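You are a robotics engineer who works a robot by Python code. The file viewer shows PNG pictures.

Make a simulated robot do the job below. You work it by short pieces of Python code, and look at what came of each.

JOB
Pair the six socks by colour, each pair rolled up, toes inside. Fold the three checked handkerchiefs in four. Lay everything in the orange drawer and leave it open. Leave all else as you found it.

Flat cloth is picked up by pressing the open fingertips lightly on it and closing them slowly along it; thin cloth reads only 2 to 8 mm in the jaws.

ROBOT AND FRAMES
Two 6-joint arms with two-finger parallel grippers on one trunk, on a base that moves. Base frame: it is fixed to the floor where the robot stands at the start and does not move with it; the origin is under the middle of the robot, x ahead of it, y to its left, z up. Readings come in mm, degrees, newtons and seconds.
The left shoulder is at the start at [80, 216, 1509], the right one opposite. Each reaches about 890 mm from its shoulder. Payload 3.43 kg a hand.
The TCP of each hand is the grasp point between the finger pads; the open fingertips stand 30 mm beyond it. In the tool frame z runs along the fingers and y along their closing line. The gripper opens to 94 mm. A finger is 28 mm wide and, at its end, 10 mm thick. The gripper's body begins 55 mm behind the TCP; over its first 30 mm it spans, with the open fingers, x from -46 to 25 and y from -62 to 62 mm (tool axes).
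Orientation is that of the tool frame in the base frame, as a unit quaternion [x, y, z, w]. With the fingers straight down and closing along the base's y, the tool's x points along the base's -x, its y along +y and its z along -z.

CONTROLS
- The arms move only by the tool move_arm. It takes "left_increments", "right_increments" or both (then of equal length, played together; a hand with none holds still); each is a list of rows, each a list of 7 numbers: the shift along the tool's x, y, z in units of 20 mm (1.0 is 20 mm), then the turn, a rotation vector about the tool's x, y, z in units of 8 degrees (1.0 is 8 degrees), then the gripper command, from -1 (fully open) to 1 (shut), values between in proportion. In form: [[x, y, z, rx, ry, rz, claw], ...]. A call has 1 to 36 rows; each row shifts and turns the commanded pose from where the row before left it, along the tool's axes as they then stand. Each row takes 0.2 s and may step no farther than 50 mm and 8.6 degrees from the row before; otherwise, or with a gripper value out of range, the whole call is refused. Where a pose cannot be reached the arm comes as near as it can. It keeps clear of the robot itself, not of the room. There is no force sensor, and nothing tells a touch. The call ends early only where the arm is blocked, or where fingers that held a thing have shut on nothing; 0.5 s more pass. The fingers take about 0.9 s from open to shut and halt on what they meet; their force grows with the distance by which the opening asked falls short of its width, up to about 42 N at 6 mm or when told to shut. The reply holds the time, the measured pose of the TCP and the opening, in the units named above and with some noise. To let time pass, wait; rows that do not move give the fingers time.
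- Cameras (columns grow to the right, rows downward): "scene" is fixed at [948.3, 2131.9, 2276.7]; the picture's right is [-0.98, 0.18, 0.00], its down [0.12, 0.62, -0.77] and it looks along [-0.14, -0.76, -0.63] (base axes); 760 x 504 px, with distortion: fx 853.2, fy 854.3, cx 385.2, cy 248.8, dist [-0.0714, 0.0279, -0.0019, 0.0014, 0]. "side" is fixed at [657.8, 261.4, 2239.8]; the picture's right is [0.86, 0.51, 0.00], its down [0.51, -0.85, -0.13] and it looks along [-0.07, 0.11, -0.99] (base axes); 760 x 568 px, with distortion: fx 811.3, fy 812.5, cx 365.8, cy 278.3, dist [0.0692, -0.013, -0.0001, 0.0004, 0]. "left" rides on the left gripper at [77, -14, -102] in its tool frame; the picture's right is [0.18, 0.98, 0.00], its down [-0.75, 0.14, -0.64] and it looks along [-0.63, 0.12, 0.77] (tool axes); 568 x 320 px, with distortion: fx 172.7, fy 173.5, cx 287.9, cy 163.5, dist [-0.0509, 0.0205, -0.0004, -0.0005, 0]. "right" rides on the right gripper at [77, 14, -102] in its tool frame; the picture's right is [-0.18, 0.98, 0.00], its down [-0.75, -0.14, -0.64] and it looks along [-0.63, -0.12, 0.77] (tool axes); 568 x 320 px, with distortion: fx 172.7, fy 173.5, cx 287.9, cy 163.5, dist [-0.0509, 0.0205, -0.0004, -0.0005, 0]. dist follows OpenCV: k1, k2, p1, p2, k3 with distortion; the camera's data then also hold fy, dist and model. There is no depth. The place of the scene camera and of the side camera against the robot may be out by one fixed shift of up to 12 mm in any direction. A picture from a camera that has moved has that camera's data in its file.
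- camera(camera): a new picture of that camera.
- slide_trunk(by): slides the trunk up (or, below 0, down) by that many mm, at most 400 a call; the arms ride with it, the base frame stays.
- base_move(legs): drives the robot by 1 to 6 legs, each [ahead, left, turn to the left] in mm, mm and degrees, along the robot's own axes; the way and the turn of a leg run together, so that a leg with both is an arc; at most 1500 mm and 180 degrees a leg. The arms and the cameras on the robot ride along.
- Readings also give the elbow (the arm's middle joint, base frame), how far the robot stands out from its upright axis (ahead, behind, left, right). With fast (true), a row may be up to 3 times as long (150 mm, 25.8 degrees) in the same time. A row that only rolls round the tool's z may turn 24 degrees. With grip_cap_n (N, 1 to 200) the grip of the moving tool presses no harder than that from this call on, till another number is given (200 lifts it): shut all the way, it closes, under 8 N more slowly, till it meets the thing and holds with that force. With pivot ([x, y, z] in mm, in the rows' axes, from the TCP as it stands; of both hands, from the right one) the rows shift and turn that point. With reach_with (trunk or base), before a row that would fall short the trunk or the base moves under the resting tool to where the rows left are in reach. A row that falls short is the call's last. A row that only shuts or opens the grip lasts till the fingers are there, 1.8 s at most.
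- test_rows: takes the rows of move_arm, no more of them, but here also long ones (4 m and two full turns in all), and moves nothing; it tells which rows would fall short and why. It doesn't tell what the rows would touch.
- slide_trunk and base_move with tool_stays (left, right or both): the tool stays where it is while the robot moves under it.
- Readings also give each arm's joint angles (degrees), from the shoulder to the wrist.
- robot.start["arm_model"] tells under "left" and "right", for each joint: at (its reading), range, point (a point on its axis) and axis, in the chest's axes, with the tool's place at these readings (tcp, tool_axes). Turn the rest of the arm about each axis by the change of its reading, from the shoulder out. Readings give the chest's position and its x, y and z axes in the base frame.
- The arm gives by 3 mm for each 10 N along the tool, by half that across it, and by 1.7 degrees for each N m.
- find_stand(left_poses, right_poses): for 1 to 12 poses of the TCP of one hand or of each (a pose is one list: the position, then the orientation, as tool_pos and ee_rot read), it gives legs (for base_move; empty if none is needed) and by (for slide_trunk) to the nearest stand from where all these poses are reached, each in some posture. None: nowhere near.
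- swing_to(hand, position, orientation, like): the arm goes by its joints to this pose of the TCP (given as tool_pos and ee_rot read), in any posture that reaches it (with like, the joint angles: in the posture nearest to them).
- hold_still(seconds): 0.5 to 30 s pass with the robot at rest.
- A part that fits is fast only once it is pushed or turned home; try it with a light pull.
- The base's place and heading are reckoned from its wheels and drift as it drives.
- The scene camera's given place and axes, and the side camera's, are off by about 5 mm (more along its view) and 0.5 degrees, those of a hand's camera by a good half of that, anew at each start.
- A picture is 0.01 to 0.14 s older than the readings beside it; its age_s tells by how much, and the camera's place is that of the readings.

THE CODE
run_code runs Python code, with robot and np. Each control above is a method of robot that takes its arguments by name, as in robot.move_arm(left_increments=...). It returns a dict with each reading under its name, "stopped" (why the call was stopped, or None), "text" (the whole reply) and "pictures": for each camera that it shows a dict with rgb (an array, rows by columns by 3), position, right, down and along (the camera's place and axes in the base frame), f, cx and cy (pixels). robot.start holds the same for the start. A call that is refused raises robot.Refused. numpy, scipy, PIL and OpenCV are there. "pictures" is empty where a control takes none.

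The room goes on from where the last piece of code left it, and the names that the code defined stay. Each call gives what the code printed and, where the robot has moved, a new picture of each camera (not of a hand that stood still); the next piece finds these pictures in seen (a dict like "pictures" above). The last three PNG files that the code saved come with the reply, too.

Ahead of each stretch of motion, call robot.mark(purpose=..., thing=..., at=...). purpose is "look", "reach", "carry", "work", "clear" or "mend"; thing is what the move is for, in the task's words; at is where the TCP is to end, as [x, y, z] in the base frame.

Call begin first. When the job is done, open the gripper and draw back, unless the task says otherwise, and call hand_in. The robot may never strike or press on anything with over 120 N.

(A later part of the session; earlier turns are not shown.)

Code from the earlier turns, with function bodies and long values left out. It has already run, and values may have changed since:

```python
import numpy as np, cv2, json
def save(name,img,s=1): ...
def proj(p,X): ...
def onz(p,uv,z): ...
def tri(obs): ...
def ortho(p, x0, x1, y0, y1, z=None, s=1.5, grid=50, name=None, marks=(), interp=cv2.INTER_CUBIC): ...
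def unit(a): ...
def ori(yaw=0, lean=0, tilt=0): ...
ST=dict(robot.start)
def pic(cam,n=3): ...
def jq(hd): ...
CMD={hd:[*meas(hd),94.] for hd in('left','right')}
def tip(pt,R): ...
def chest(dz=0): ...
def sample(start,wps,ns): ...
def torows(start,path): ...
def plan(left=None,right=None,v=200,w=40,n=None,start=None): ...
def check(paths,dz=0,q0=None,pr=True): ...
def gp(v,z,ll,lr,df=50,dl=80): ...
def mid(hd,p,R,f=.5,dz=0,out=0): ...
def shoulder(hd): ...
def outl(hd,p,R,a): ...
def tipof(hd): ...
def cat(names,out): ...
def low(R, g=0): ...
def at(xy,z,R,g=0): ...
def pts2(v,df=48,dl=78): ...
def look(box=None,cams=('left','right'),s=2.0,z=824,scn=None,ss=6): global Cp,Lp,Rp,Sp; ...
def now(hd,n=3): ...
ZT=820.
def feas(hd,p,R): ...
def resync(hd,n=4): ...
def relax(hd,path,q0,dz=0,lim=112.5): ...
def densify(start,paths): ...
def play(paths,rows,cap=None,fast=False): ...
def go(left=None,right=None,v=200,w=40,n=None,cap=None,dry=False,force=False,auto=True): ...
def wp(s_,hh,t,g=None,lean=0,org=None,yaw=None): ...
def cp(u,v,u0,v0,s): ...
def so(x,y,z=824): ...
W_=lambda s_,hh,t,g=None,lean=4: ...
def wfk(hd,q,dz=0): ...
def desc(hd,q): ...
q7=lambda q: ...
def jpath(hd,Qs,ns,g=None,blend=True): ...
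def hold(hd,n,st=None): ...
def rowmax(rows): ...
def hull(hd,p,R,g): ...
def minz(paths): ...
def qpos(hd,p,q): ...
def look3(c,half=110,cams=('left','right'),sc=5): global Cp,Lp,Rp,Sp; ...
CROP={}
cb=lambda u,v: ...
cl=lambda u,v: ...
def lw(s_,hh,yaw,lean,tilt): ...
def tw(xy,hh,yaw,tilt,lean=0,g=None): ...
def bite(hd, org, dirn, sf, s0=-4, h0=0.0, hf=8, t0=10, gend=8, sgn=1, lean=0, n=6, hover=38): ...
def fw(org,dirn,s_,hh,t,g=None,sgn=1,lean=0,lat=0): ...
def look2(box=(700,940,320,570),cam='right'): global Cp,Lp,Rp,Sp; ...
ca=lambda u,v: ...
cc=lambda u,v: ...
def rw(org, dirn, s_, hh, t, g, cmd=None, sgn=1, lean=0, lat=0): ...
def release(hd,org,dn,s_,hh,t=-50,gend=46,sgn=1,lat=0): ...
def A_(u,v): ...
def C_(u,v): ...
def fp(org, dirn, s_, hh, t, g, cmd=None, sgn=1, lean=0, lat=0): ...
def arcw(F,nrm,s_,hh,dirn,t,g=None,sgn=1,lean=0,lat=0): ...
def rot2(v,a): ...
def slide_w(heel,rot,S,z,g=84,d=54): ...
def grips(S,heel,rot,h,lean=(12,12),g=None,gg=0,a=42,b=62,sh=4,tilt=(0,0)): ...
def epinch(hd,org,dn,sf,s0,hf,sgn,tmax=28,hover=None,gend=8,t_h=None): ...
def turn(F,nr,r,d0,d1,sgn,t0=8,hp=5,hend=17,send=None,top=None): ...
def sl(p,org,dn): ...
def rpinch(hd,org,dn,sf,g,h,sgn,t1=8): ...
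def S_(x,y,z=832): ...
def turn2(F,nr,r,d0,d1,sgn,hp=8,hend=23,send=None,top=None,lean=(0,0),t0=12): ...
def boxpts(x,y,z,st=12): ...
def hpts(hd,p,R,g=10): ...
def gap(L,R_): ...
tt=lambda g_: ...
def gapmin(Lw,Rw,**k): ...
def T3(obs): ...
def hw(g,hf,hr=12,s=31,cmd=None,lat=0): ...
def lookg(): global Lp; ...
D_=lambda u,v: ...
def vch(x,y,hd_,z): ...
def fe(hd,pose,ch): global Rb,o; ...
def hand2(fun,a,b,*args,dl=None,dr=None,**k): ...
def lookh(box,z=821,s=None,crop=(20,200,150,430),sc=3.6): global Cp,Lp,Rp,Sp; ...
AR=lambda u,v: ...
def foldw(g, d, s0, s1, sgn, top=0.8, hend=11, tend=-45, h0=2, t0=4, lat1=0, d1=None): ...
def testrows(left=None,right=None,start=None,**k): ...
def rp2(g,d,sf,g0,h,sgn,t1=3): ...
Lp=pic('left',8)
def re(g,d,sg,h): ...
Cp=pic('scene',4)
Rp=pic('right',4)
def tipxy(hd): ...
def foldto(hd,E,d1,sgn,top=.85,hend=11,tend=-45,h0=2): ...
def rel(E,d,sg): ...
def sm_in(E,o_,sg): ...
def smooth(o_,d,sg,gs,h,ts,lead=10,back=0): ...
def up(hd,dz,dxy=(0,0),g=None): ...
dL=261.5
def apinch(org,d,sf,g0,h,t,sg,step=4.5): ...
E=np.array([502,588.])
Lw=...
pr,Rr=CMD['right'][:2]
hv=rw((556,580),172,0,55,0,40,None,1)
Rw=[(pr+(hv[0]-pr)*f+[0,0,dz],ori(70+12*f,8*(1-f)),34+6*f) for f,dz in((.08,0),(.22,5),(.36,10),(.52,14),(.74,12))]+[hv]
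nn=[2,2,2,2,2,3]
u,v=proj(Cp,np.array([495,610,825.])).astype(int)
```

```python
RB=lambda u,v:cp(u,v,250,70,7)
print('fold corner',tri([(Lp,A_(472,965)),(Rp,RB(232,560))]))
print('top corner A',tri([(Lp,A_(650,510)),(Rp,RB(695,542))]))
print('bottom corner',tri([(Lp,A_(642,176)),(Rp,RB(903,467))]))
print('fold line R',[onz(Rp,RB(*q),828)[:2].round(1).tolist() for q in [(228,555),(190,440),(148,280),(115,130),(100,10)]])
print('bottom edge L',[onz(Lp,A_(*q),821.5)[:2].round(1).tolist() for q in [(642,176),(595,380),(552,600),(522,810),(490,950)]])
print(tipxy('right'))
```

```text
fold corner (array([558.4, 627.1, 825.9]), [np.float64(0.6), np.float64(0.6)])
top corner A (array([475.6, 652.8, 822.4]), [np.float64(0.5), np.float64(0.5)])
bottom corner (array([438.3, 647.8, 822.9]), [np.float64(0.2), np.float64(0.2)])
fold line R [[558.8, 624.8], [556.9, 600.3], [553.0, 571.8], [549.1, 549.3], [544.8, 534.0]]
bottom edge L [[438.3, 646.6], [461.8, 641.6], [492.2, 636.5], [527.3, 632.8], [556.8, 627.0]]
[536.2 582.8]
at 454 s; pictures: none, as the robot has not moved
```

```python
d=167;o_=np.array([531,623.])
Rw=[rw(o_,d,5,32,.4,40,None,1),rw(o_,d,5,-.3,.4,40,None,1)]
Lw=[up('left',22,(2,36)),up('left',30,(3,50))]
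print(gapmin(Lw,Rw,n=[3,3]))
robot.mark(purpose='mend',thing='pink checked handkerchief',at=Rw[-1][0].round().tolist())
go(left=Lw,right=Rw,n=[3,3])
p,R=now('right');print('tilt err',np.degrees(np.arcsin(R[2,1])),np.degrees(np.arcsin(CMD['right'][1][2,1])),p)
lookh((380,620,340,680))
```

```text
[37. 31. 25. 20. 12. 12.]
left rows 6 err 0.3@2 qmin [  14.    3.   86.   40. -109.  -17.] qmax [  20.    5.   89.   40. -102.  -15.] dq 3.0 elbowz 1072
right rows 6 err 0.3@3 qmin [-40.  22.  63.   0. -96. -48.] qmax [-35.  23.  74.   0. -86. -40.] dq 5.0 elbowz 1110
  left t 455.7 [488.7 740.8 905.7] dev [0.5 1.2 0.8] rot 0.4 open 43.6 q [  20.    5.   89.   40. -110.  -17.] chest z 1431.6
  right t 455.7 [506.8 627.7 852.6] dev [-0.  -0.9  2.8] rot 0.3 open 40.0 q [-40.  23.  64.   0. -87. -40.] chest z 1431.6
tilt err 0.2037678623948753 0.4 [506.7 628.4 851.9]
at 456 s; pictures: scene, right, left, side, a.png, b.png, c.png
```

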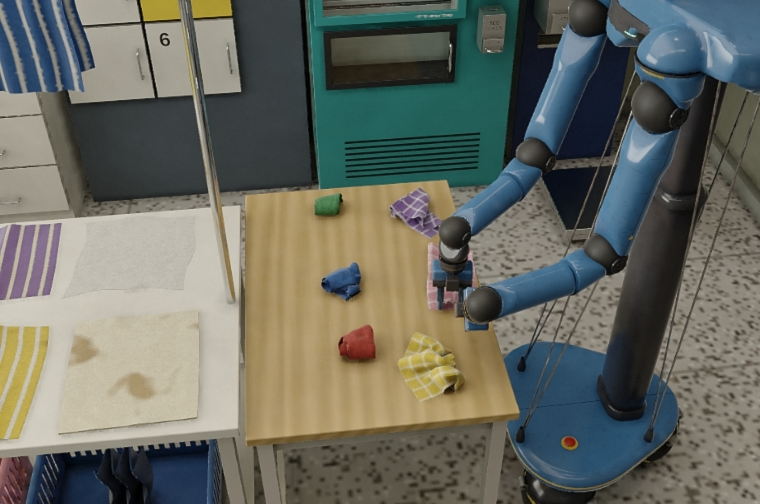

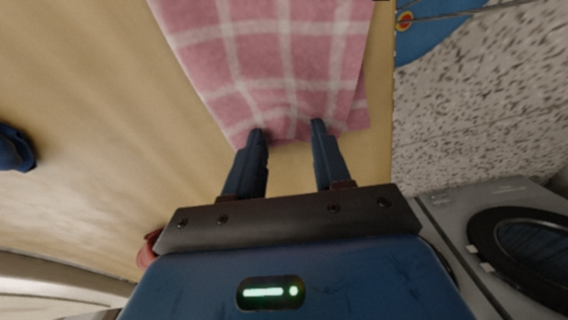

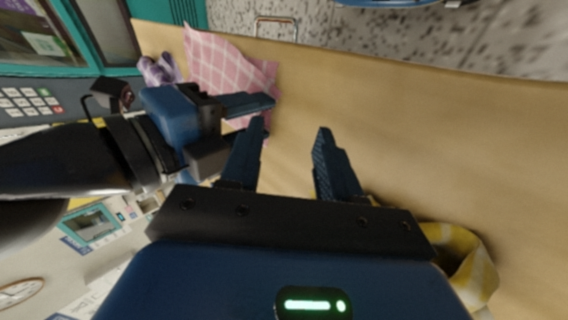

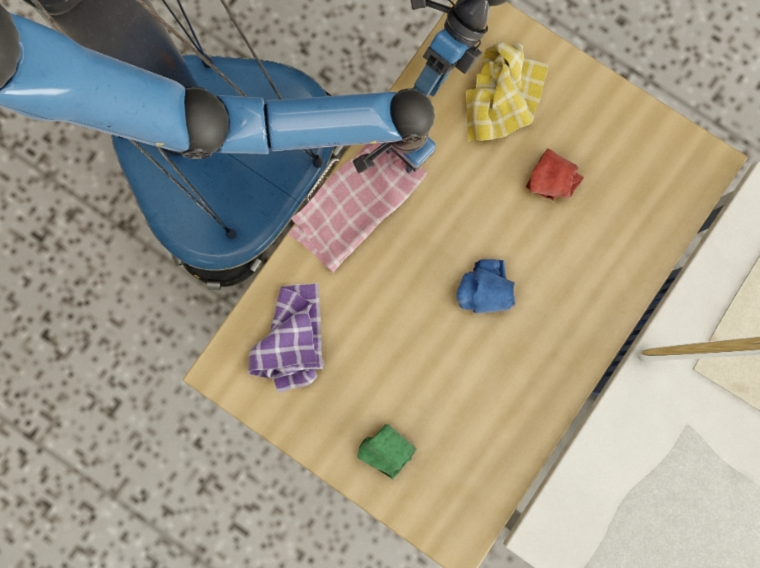

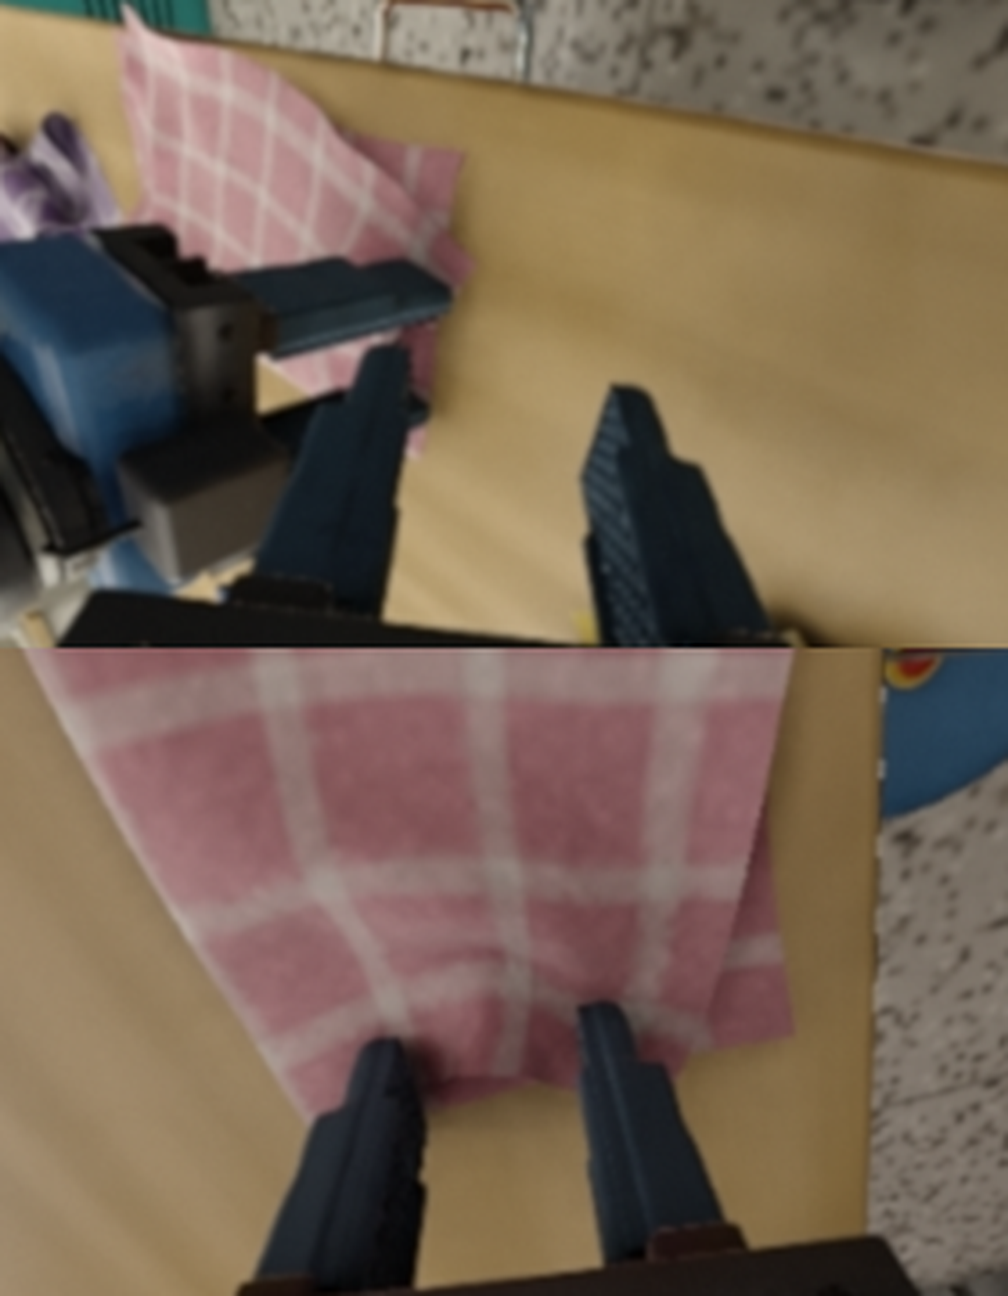

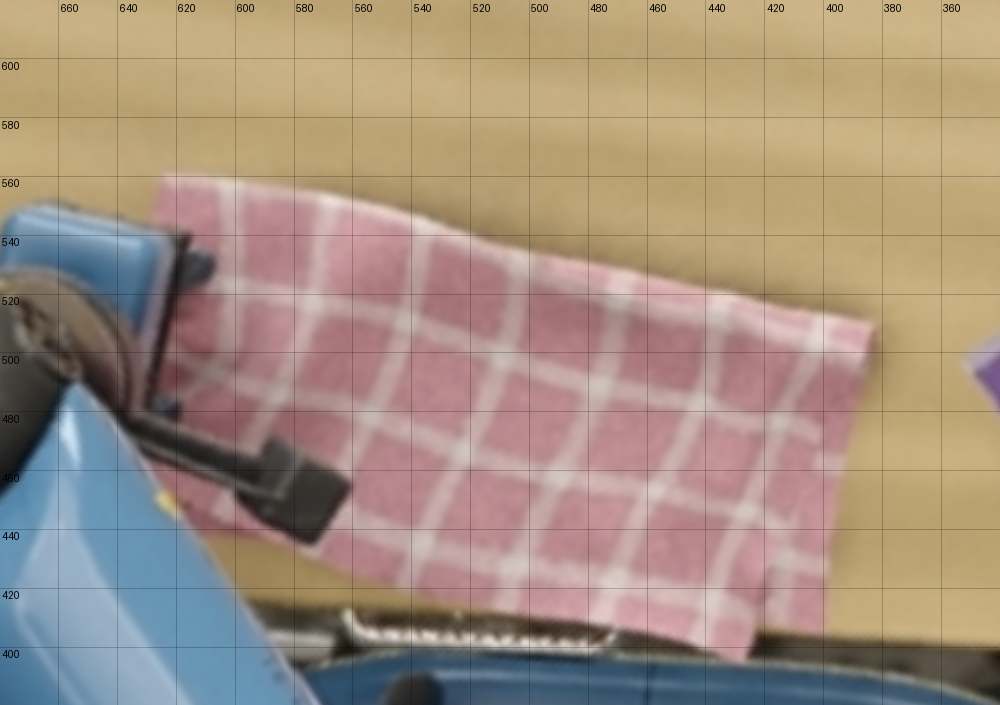

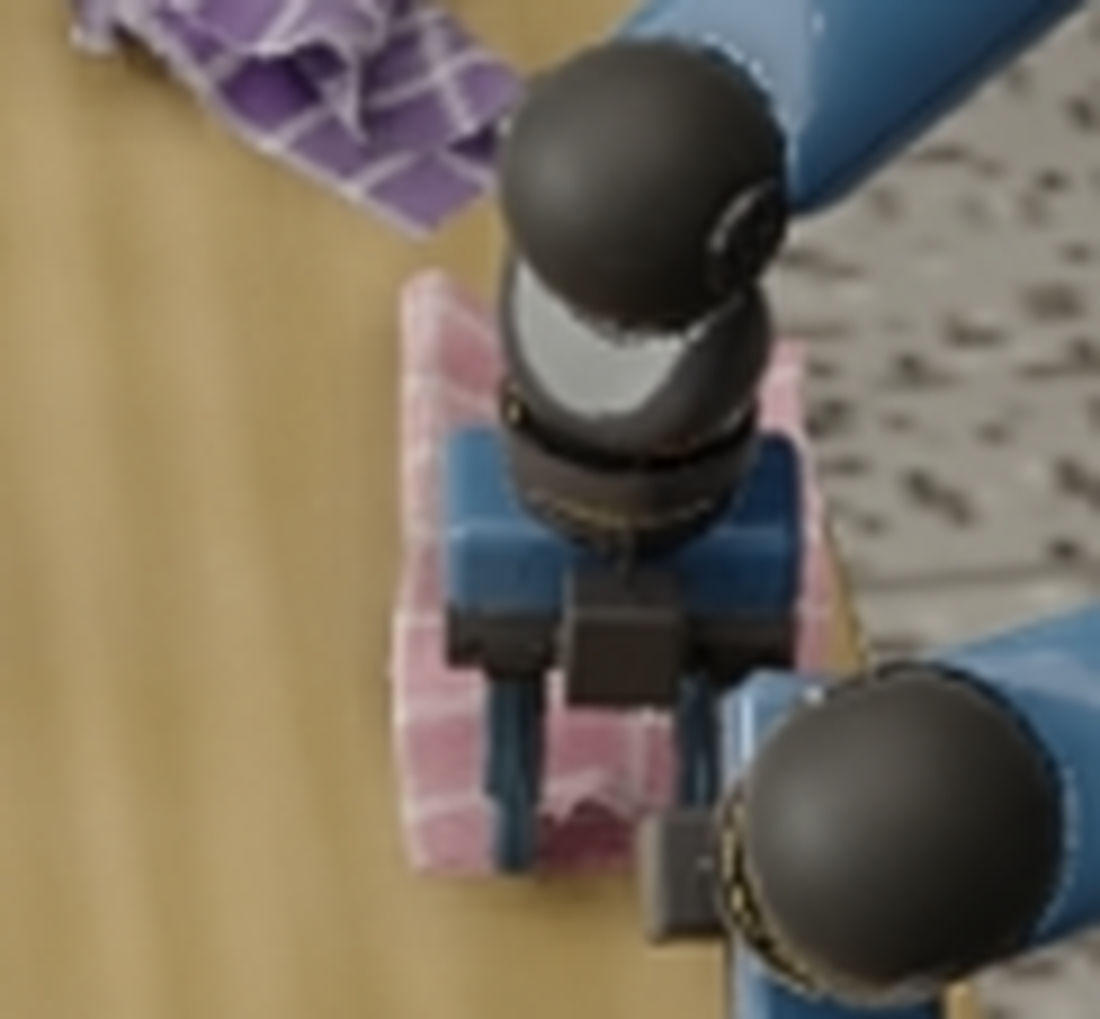

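```python
gs=[40.4,47,54,61,68,70]
Rw=[rw(o_,d,5-1.5*i/5,-.4,.35,g,min(g+7,70),1) for i,g in enumerate(gs)]
Lw=[up('left',0,(0,3*(i+1))) for i in range(6)]
gp=gapmin(Lw,Rw,n=[1]*6);print(gp);assert gp.min()>=11
robot.mark(purpose='mend',thing='pink checked handkerchief',at=Rw[-1][0].round().tolist())
go(left=Lw,right=Rw,n=[1]*6)
lookh((380,620,340,680))
```

```text
[15. 18. 20. 24. 27. 30.]
left rows 6 err 0.0@5 qmin [  20.    5.   88.   39. -111.  -19.] qmax [  22.    6.   89.   40. -110.  -17.] dq 0.0 elbowz 1074
right rows 6 err 0.0@0 qmin [-41.  22.  63.   0. -87. -40.] qmax [-40.  23.  65.   0. -86. -39.] dq 1.0 elbowz 1109
  left t 457.8 [489.3 758.7 905.2] dev [1.1 1.1 0.3] rot 0.4 open 43.6 q [  22.    6.   88.   39. -111.  -19.] chest z 1431.6
  right t 457.8 [493.8 630.4 852.5] dev [ 0.1 -1.2  2.7] rot 0.2 open 68.0 q [-41.  21.  66.   0. -88. -39.] chest z 1431.6
at 458 s; pictures: scene, right, left, side, a.png, b.png, c.png
```

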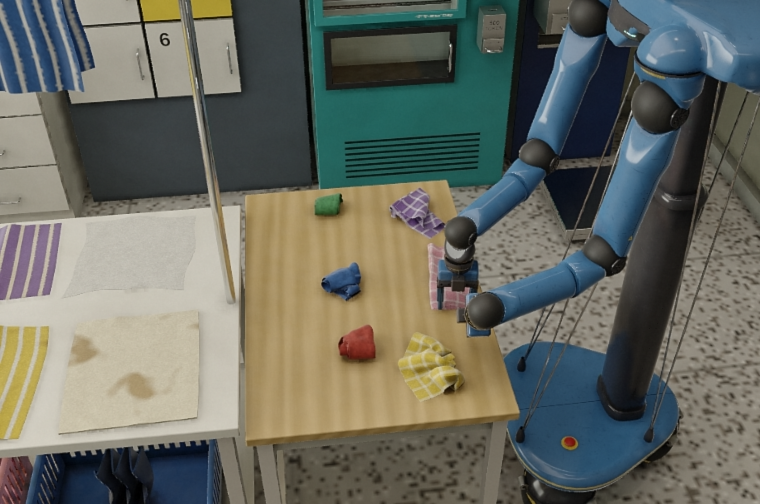

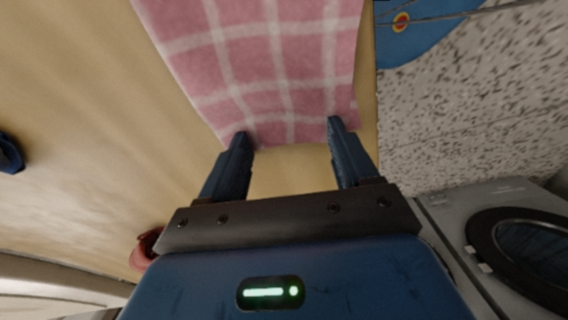

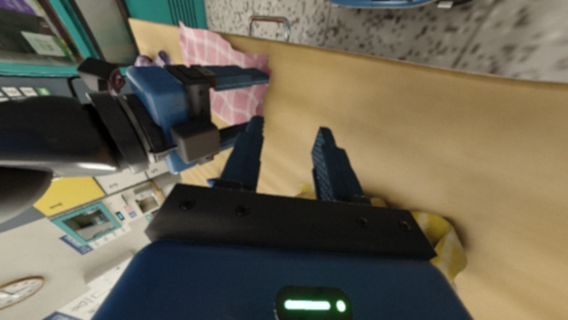

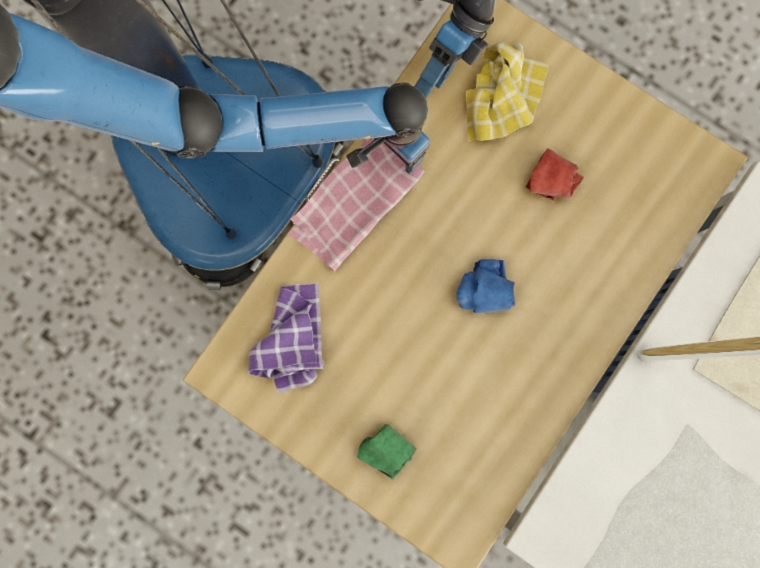

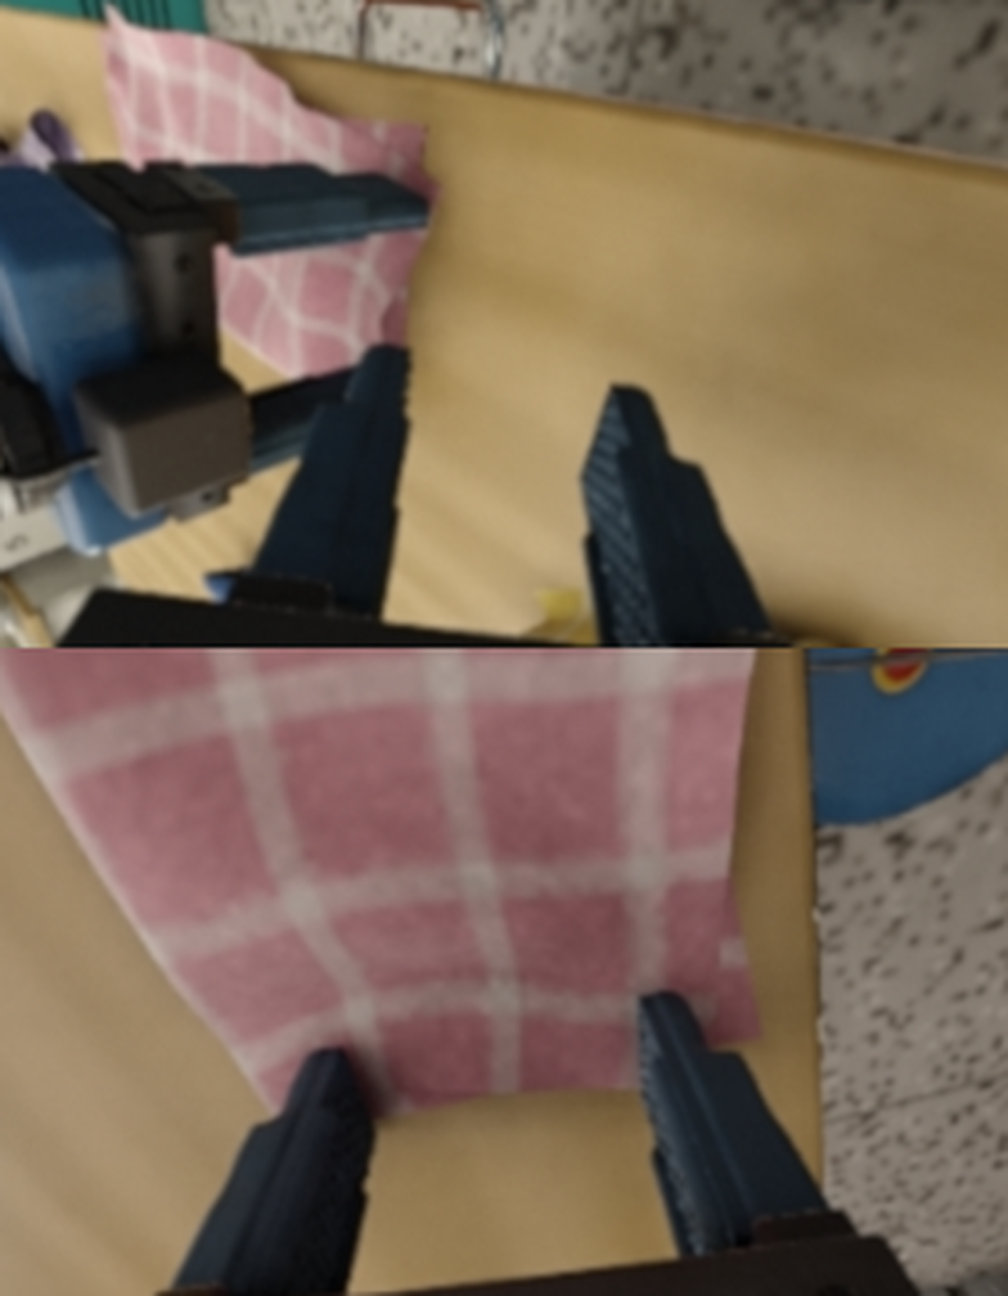

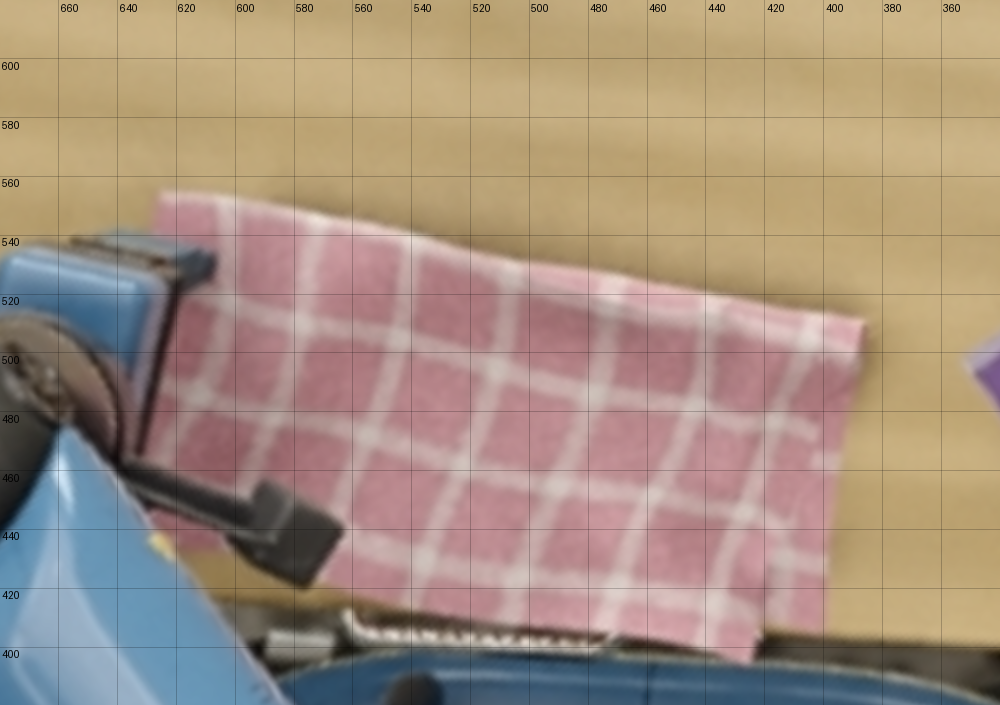

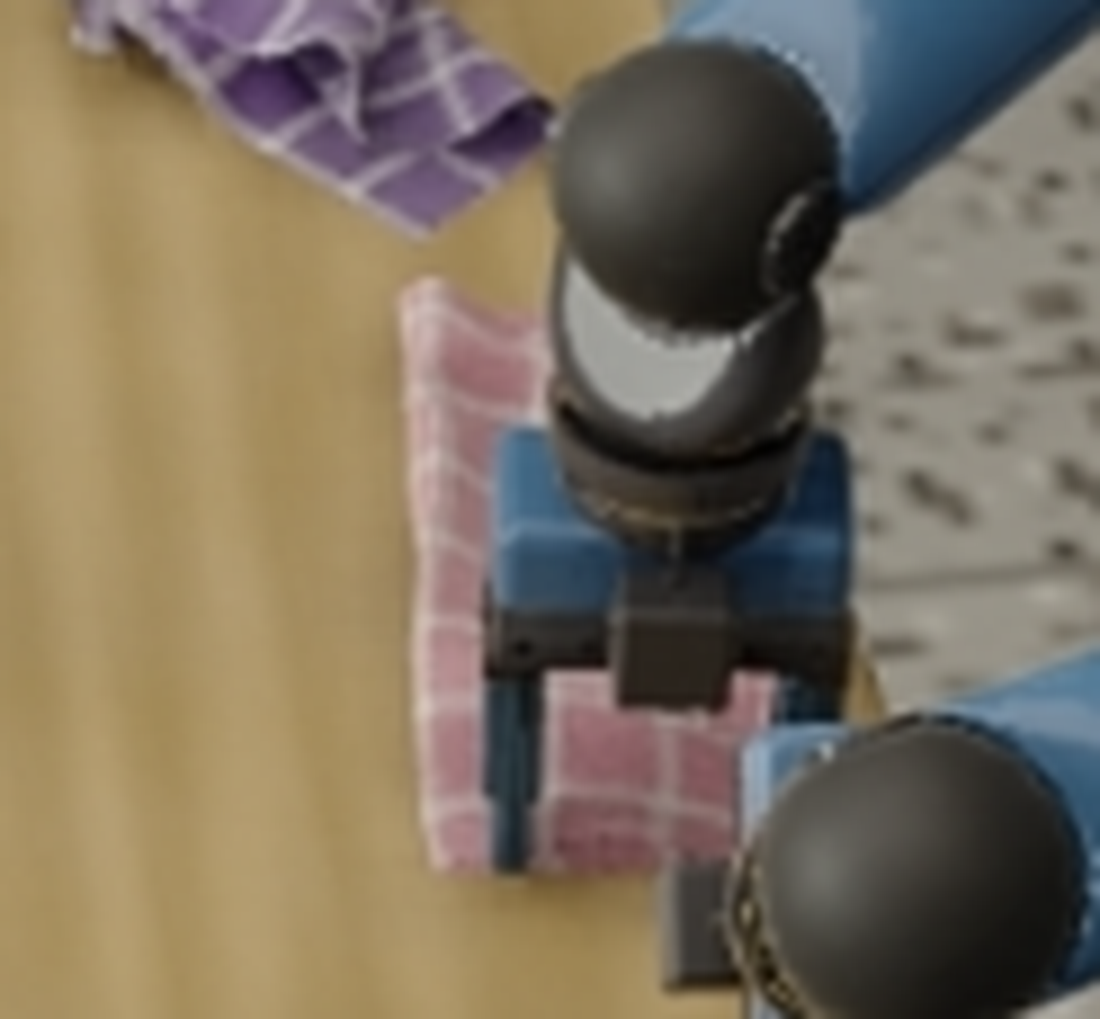

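```python
d=171;F=np.array([553.5,611.])
p,R=CMD['right'][:2]
Rw=[(p+[1,-1,16],R,60),fp(F,d,21,24,-.3,30,26,1),fp(F,d,21,-1,-.3,25,25,1)]
Lw=[up('left',0)]*3
gp=gapmin(Lw,Rw,n=[1,3,3]);print(gp);assert gp.min()>=11
robot.mark(purpose='reach',thing='pink checked handkerchief',at=Rw[-1][0].round().tolist())
go(right=Rw,n=[1,3,3])
lookh((380,620,340,680))
```

```text
[34. 39. 46. 49. 47. 44. 43.]
right rows 7 err 0.3@5 qmin [-41.  21.  56.  -0. -90. -48.] qmax [-36.  28.  69.   0. -83. -39.] dq 4.0 elbowz 1107
  right t 459.4 [545.3 611.5 852.3] dev [ 0.4 -0.9  3.2] rot 0.0 open 25.8 q [-36.  27.  57.  -0. -84. -48.] chest z 1431.6
at 460 s; pictures: scene, right, side, a.png, b.png, c.png
```

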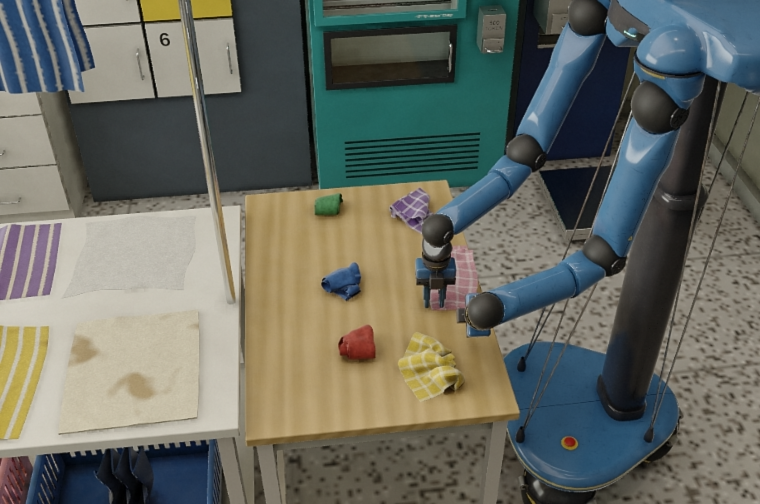

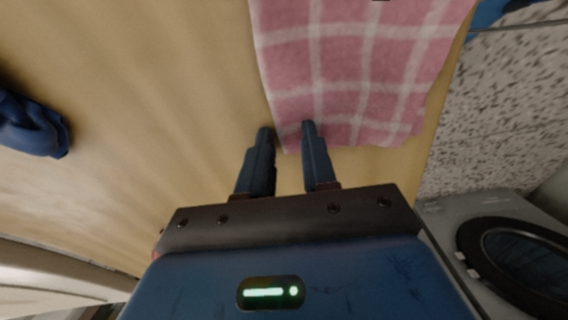

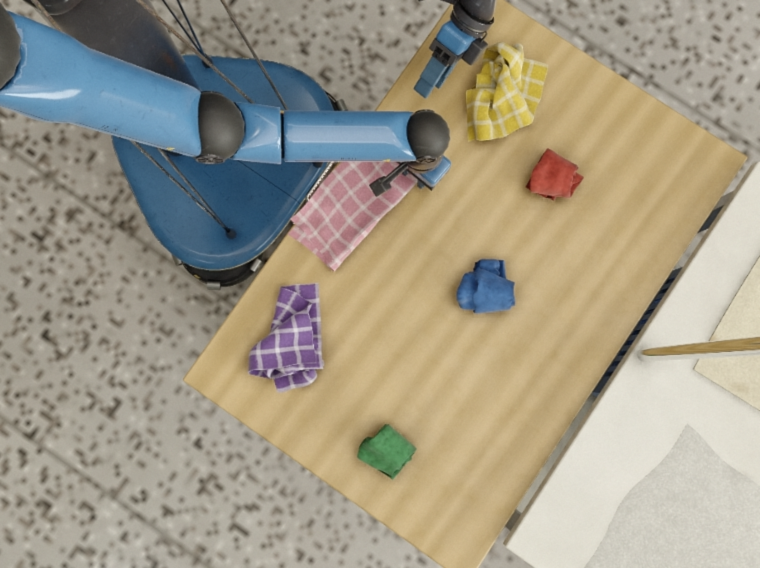

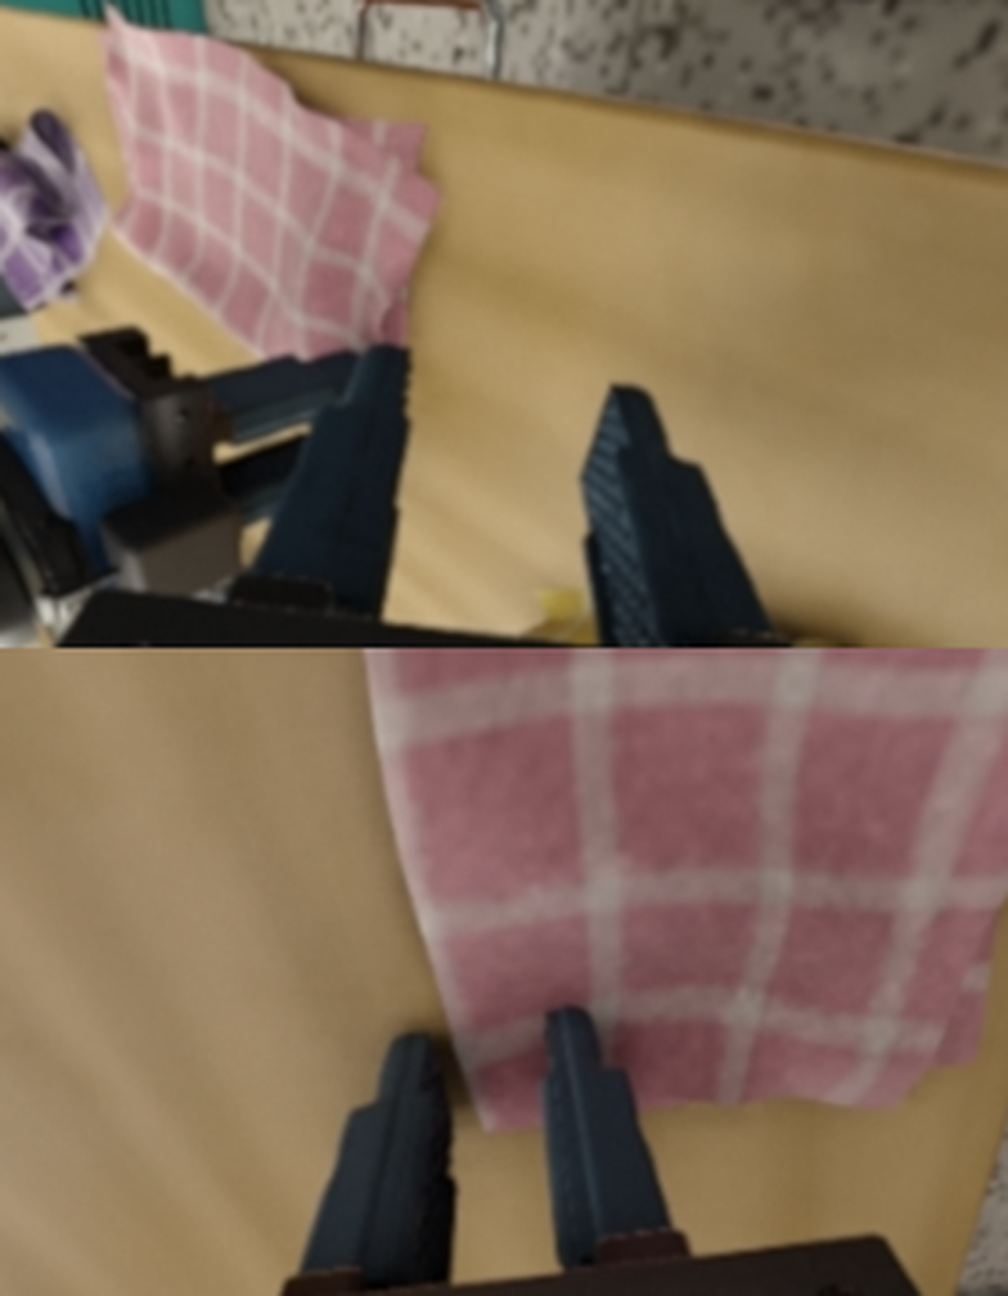

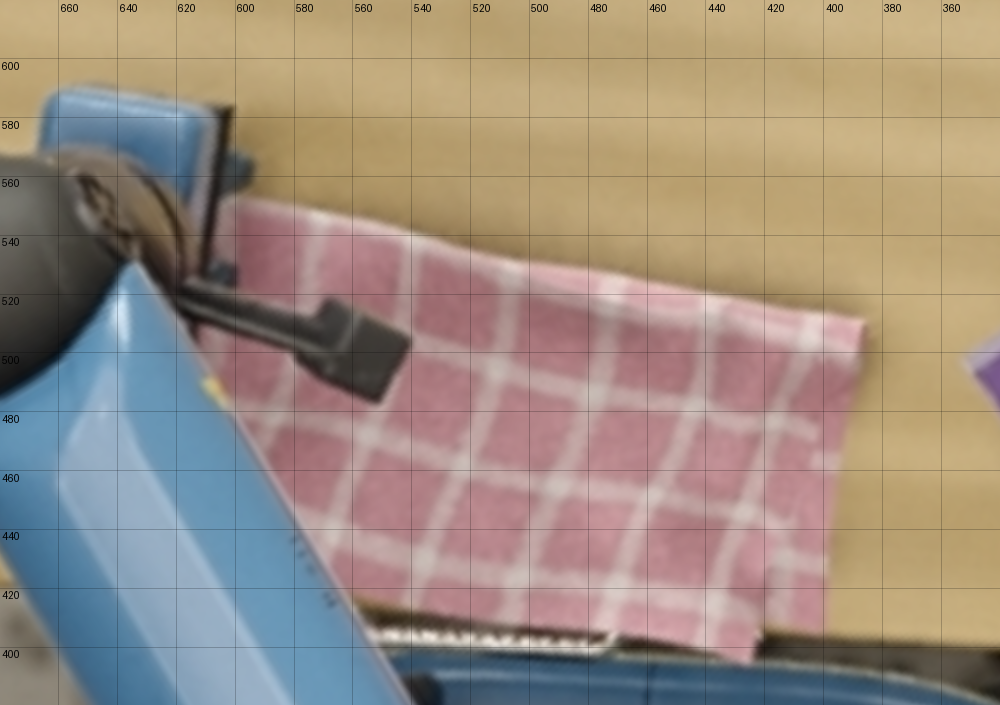

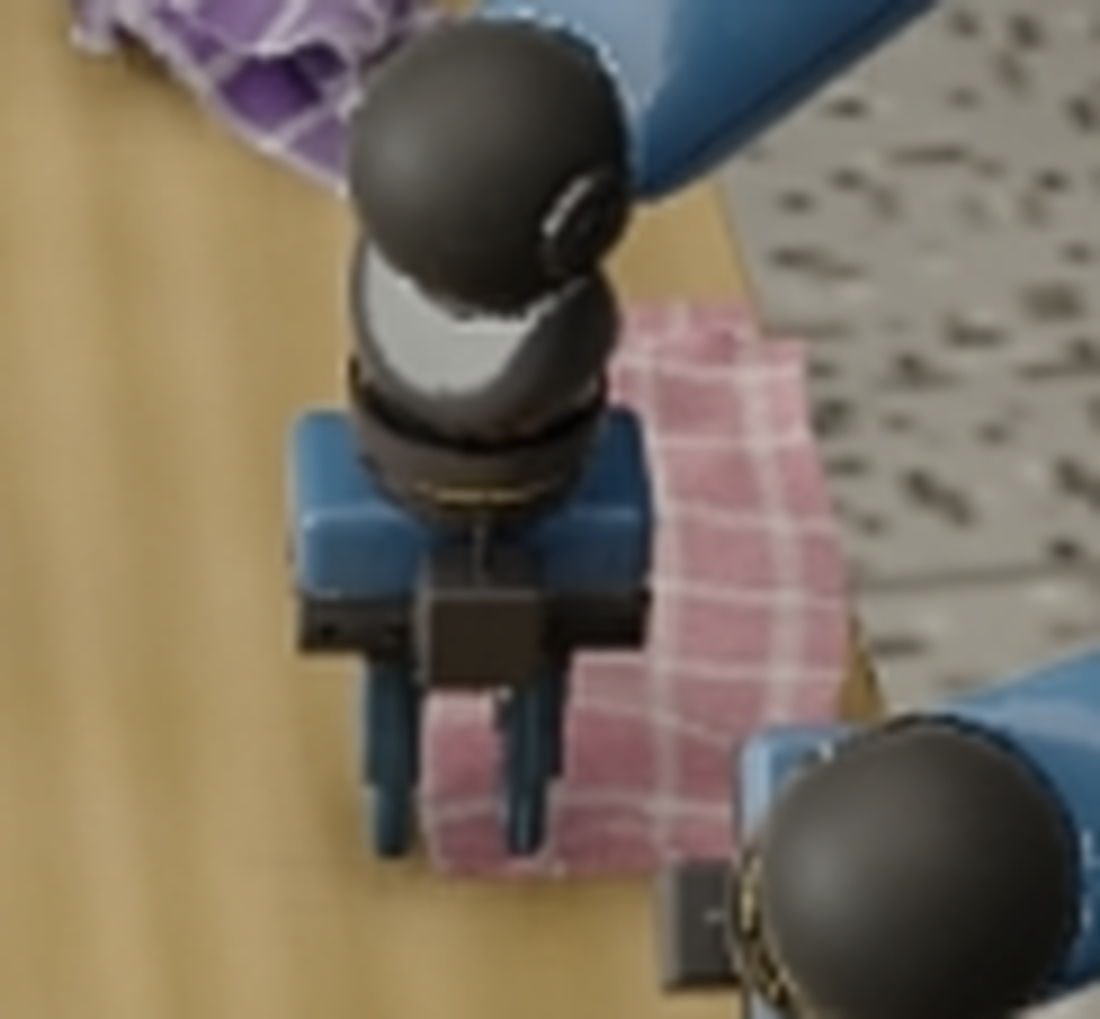

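```python
W=apinch(F,d,21,25.5,-1,-.3,1);print([x[2] for x in W])
a1=F+21*unit(d)
Rw=[fp(a1,d,0,16,3,2,0,1,lean=4),fp(a1+[0,-2],d,2,42,14,2,0,1,lean=14)]
gS=np.array([487,638.]);dL=260.5
Lw=[rw(gS,dL,-80,42,48,36,36,-1),rw(gS,dL,-28,14,54,32,32,-1)]
fin=rw(gS,dL,13,6.8,55,32,32,-1)
print(gap(Lw[-1],Rw[-1]),gap(fin,Rw[-1]),fe('left',fin,chest()),fe('right',Rw[-1],chest()))
P=hpts('left',*fin);print('lowest body',P[P[:,1]>680][:,2].min()-ZT, 'extent',P[P[:,2]<880].max(0),P[P[:,2]<880].min(0))
P=hpts('left',*Lw[-1]);print('extent',P[P[:,2]<880].max(0),P[P[:,2]<880].min(0))
ortho(pic('side',4),400,700,600,960,z=835,s=2.6,grid=20,name='b.png');
```

```text
[np.float64(21.0), np.float64(16.5), np.float64(12.0), np.float64(7.5), 0, 0, 0]
24.33626322871495 19.948889453343764 ([10, 6, 72, 52, -96, -19], np.float64(0.0), 1075) ([-28, 26, 64, 19, -93, -54], np.float64(0.1), 1122)
lowest body 17.873003052545187 extent [554.8 775.9 877.9] [466.9 598.  817. ]
extent [560.  807.  878.6] [473.5 637.8 824.3]
at 460 s; pictures: b.png
```

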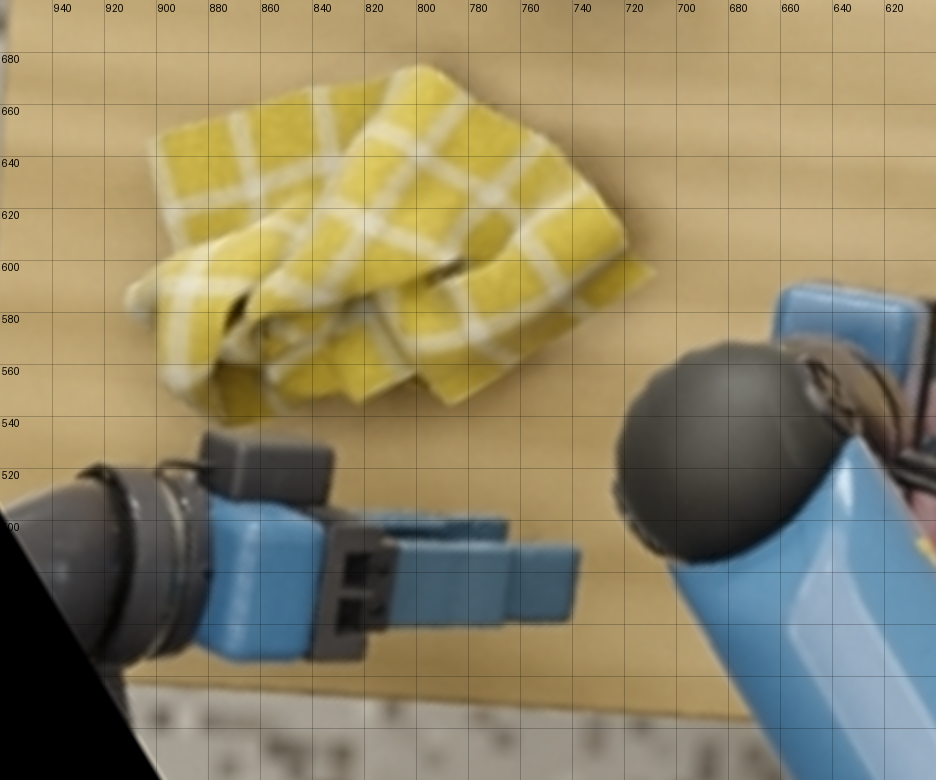

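```python
gp=gapmin(Lw,Rw,n=[3,3]);print(gp);assert gp.min()>=11
robot.mark(purpose='work',thing='pink checked handkerchief',at=Rw[-1][0].round().tolist())
go(right=W,n=[1]*len(W))
assert ST['right_opening']>1
go(left=Lw,right=Rw,n=[3,3])
lookh((380,620,340,680))
```

```text
[42. 37. 37. 46. 31. 24.]
right rows 7 err 0.2@6 qmin [-37.  26.  56.  -0. -84. -48.] qmax [-36.  28.  59.  -0. -83. -47.] dq 1.0 elbowz 1122
  right t 461.3 [534.4 612.9 852.3] dev [ 0.3 -1.2  3.1] rot 0.2 open 0.0 q [-37.  26.  60.  -0. -85. -47.] chest z 1431.6
Traceback (most recent call last):
  File "code189", line 4, in <module>
    assert ST['right_opening']>1
           ^^^^^^^^^^^^^^^^^^^^^
AssertionError
at 461 s; pictures: scene, right, side
```

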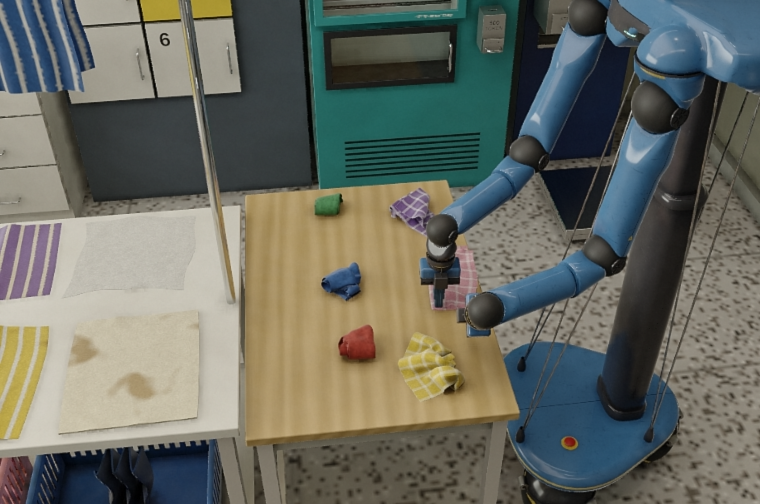

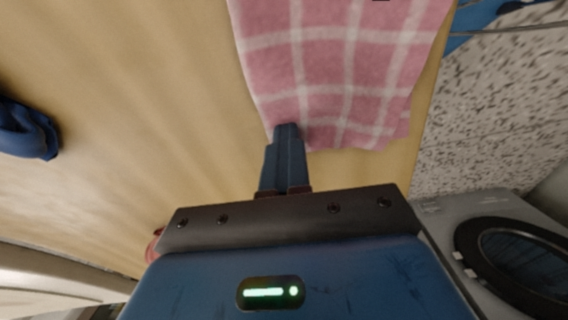

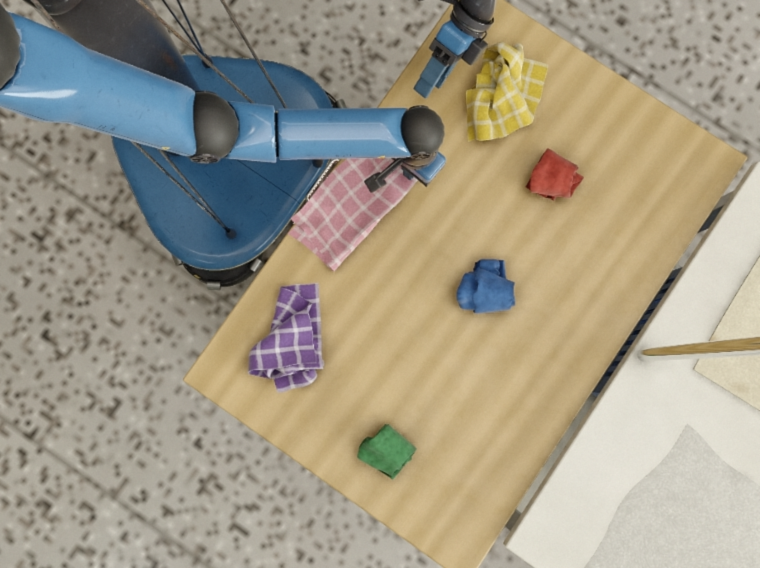

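```python
lookh((380,620,340,680))
save('b.png',Rp['rgb'][80:170,230:350],9)
```

```text
at 461 s; pictures: a.png, c.png, b.png
```

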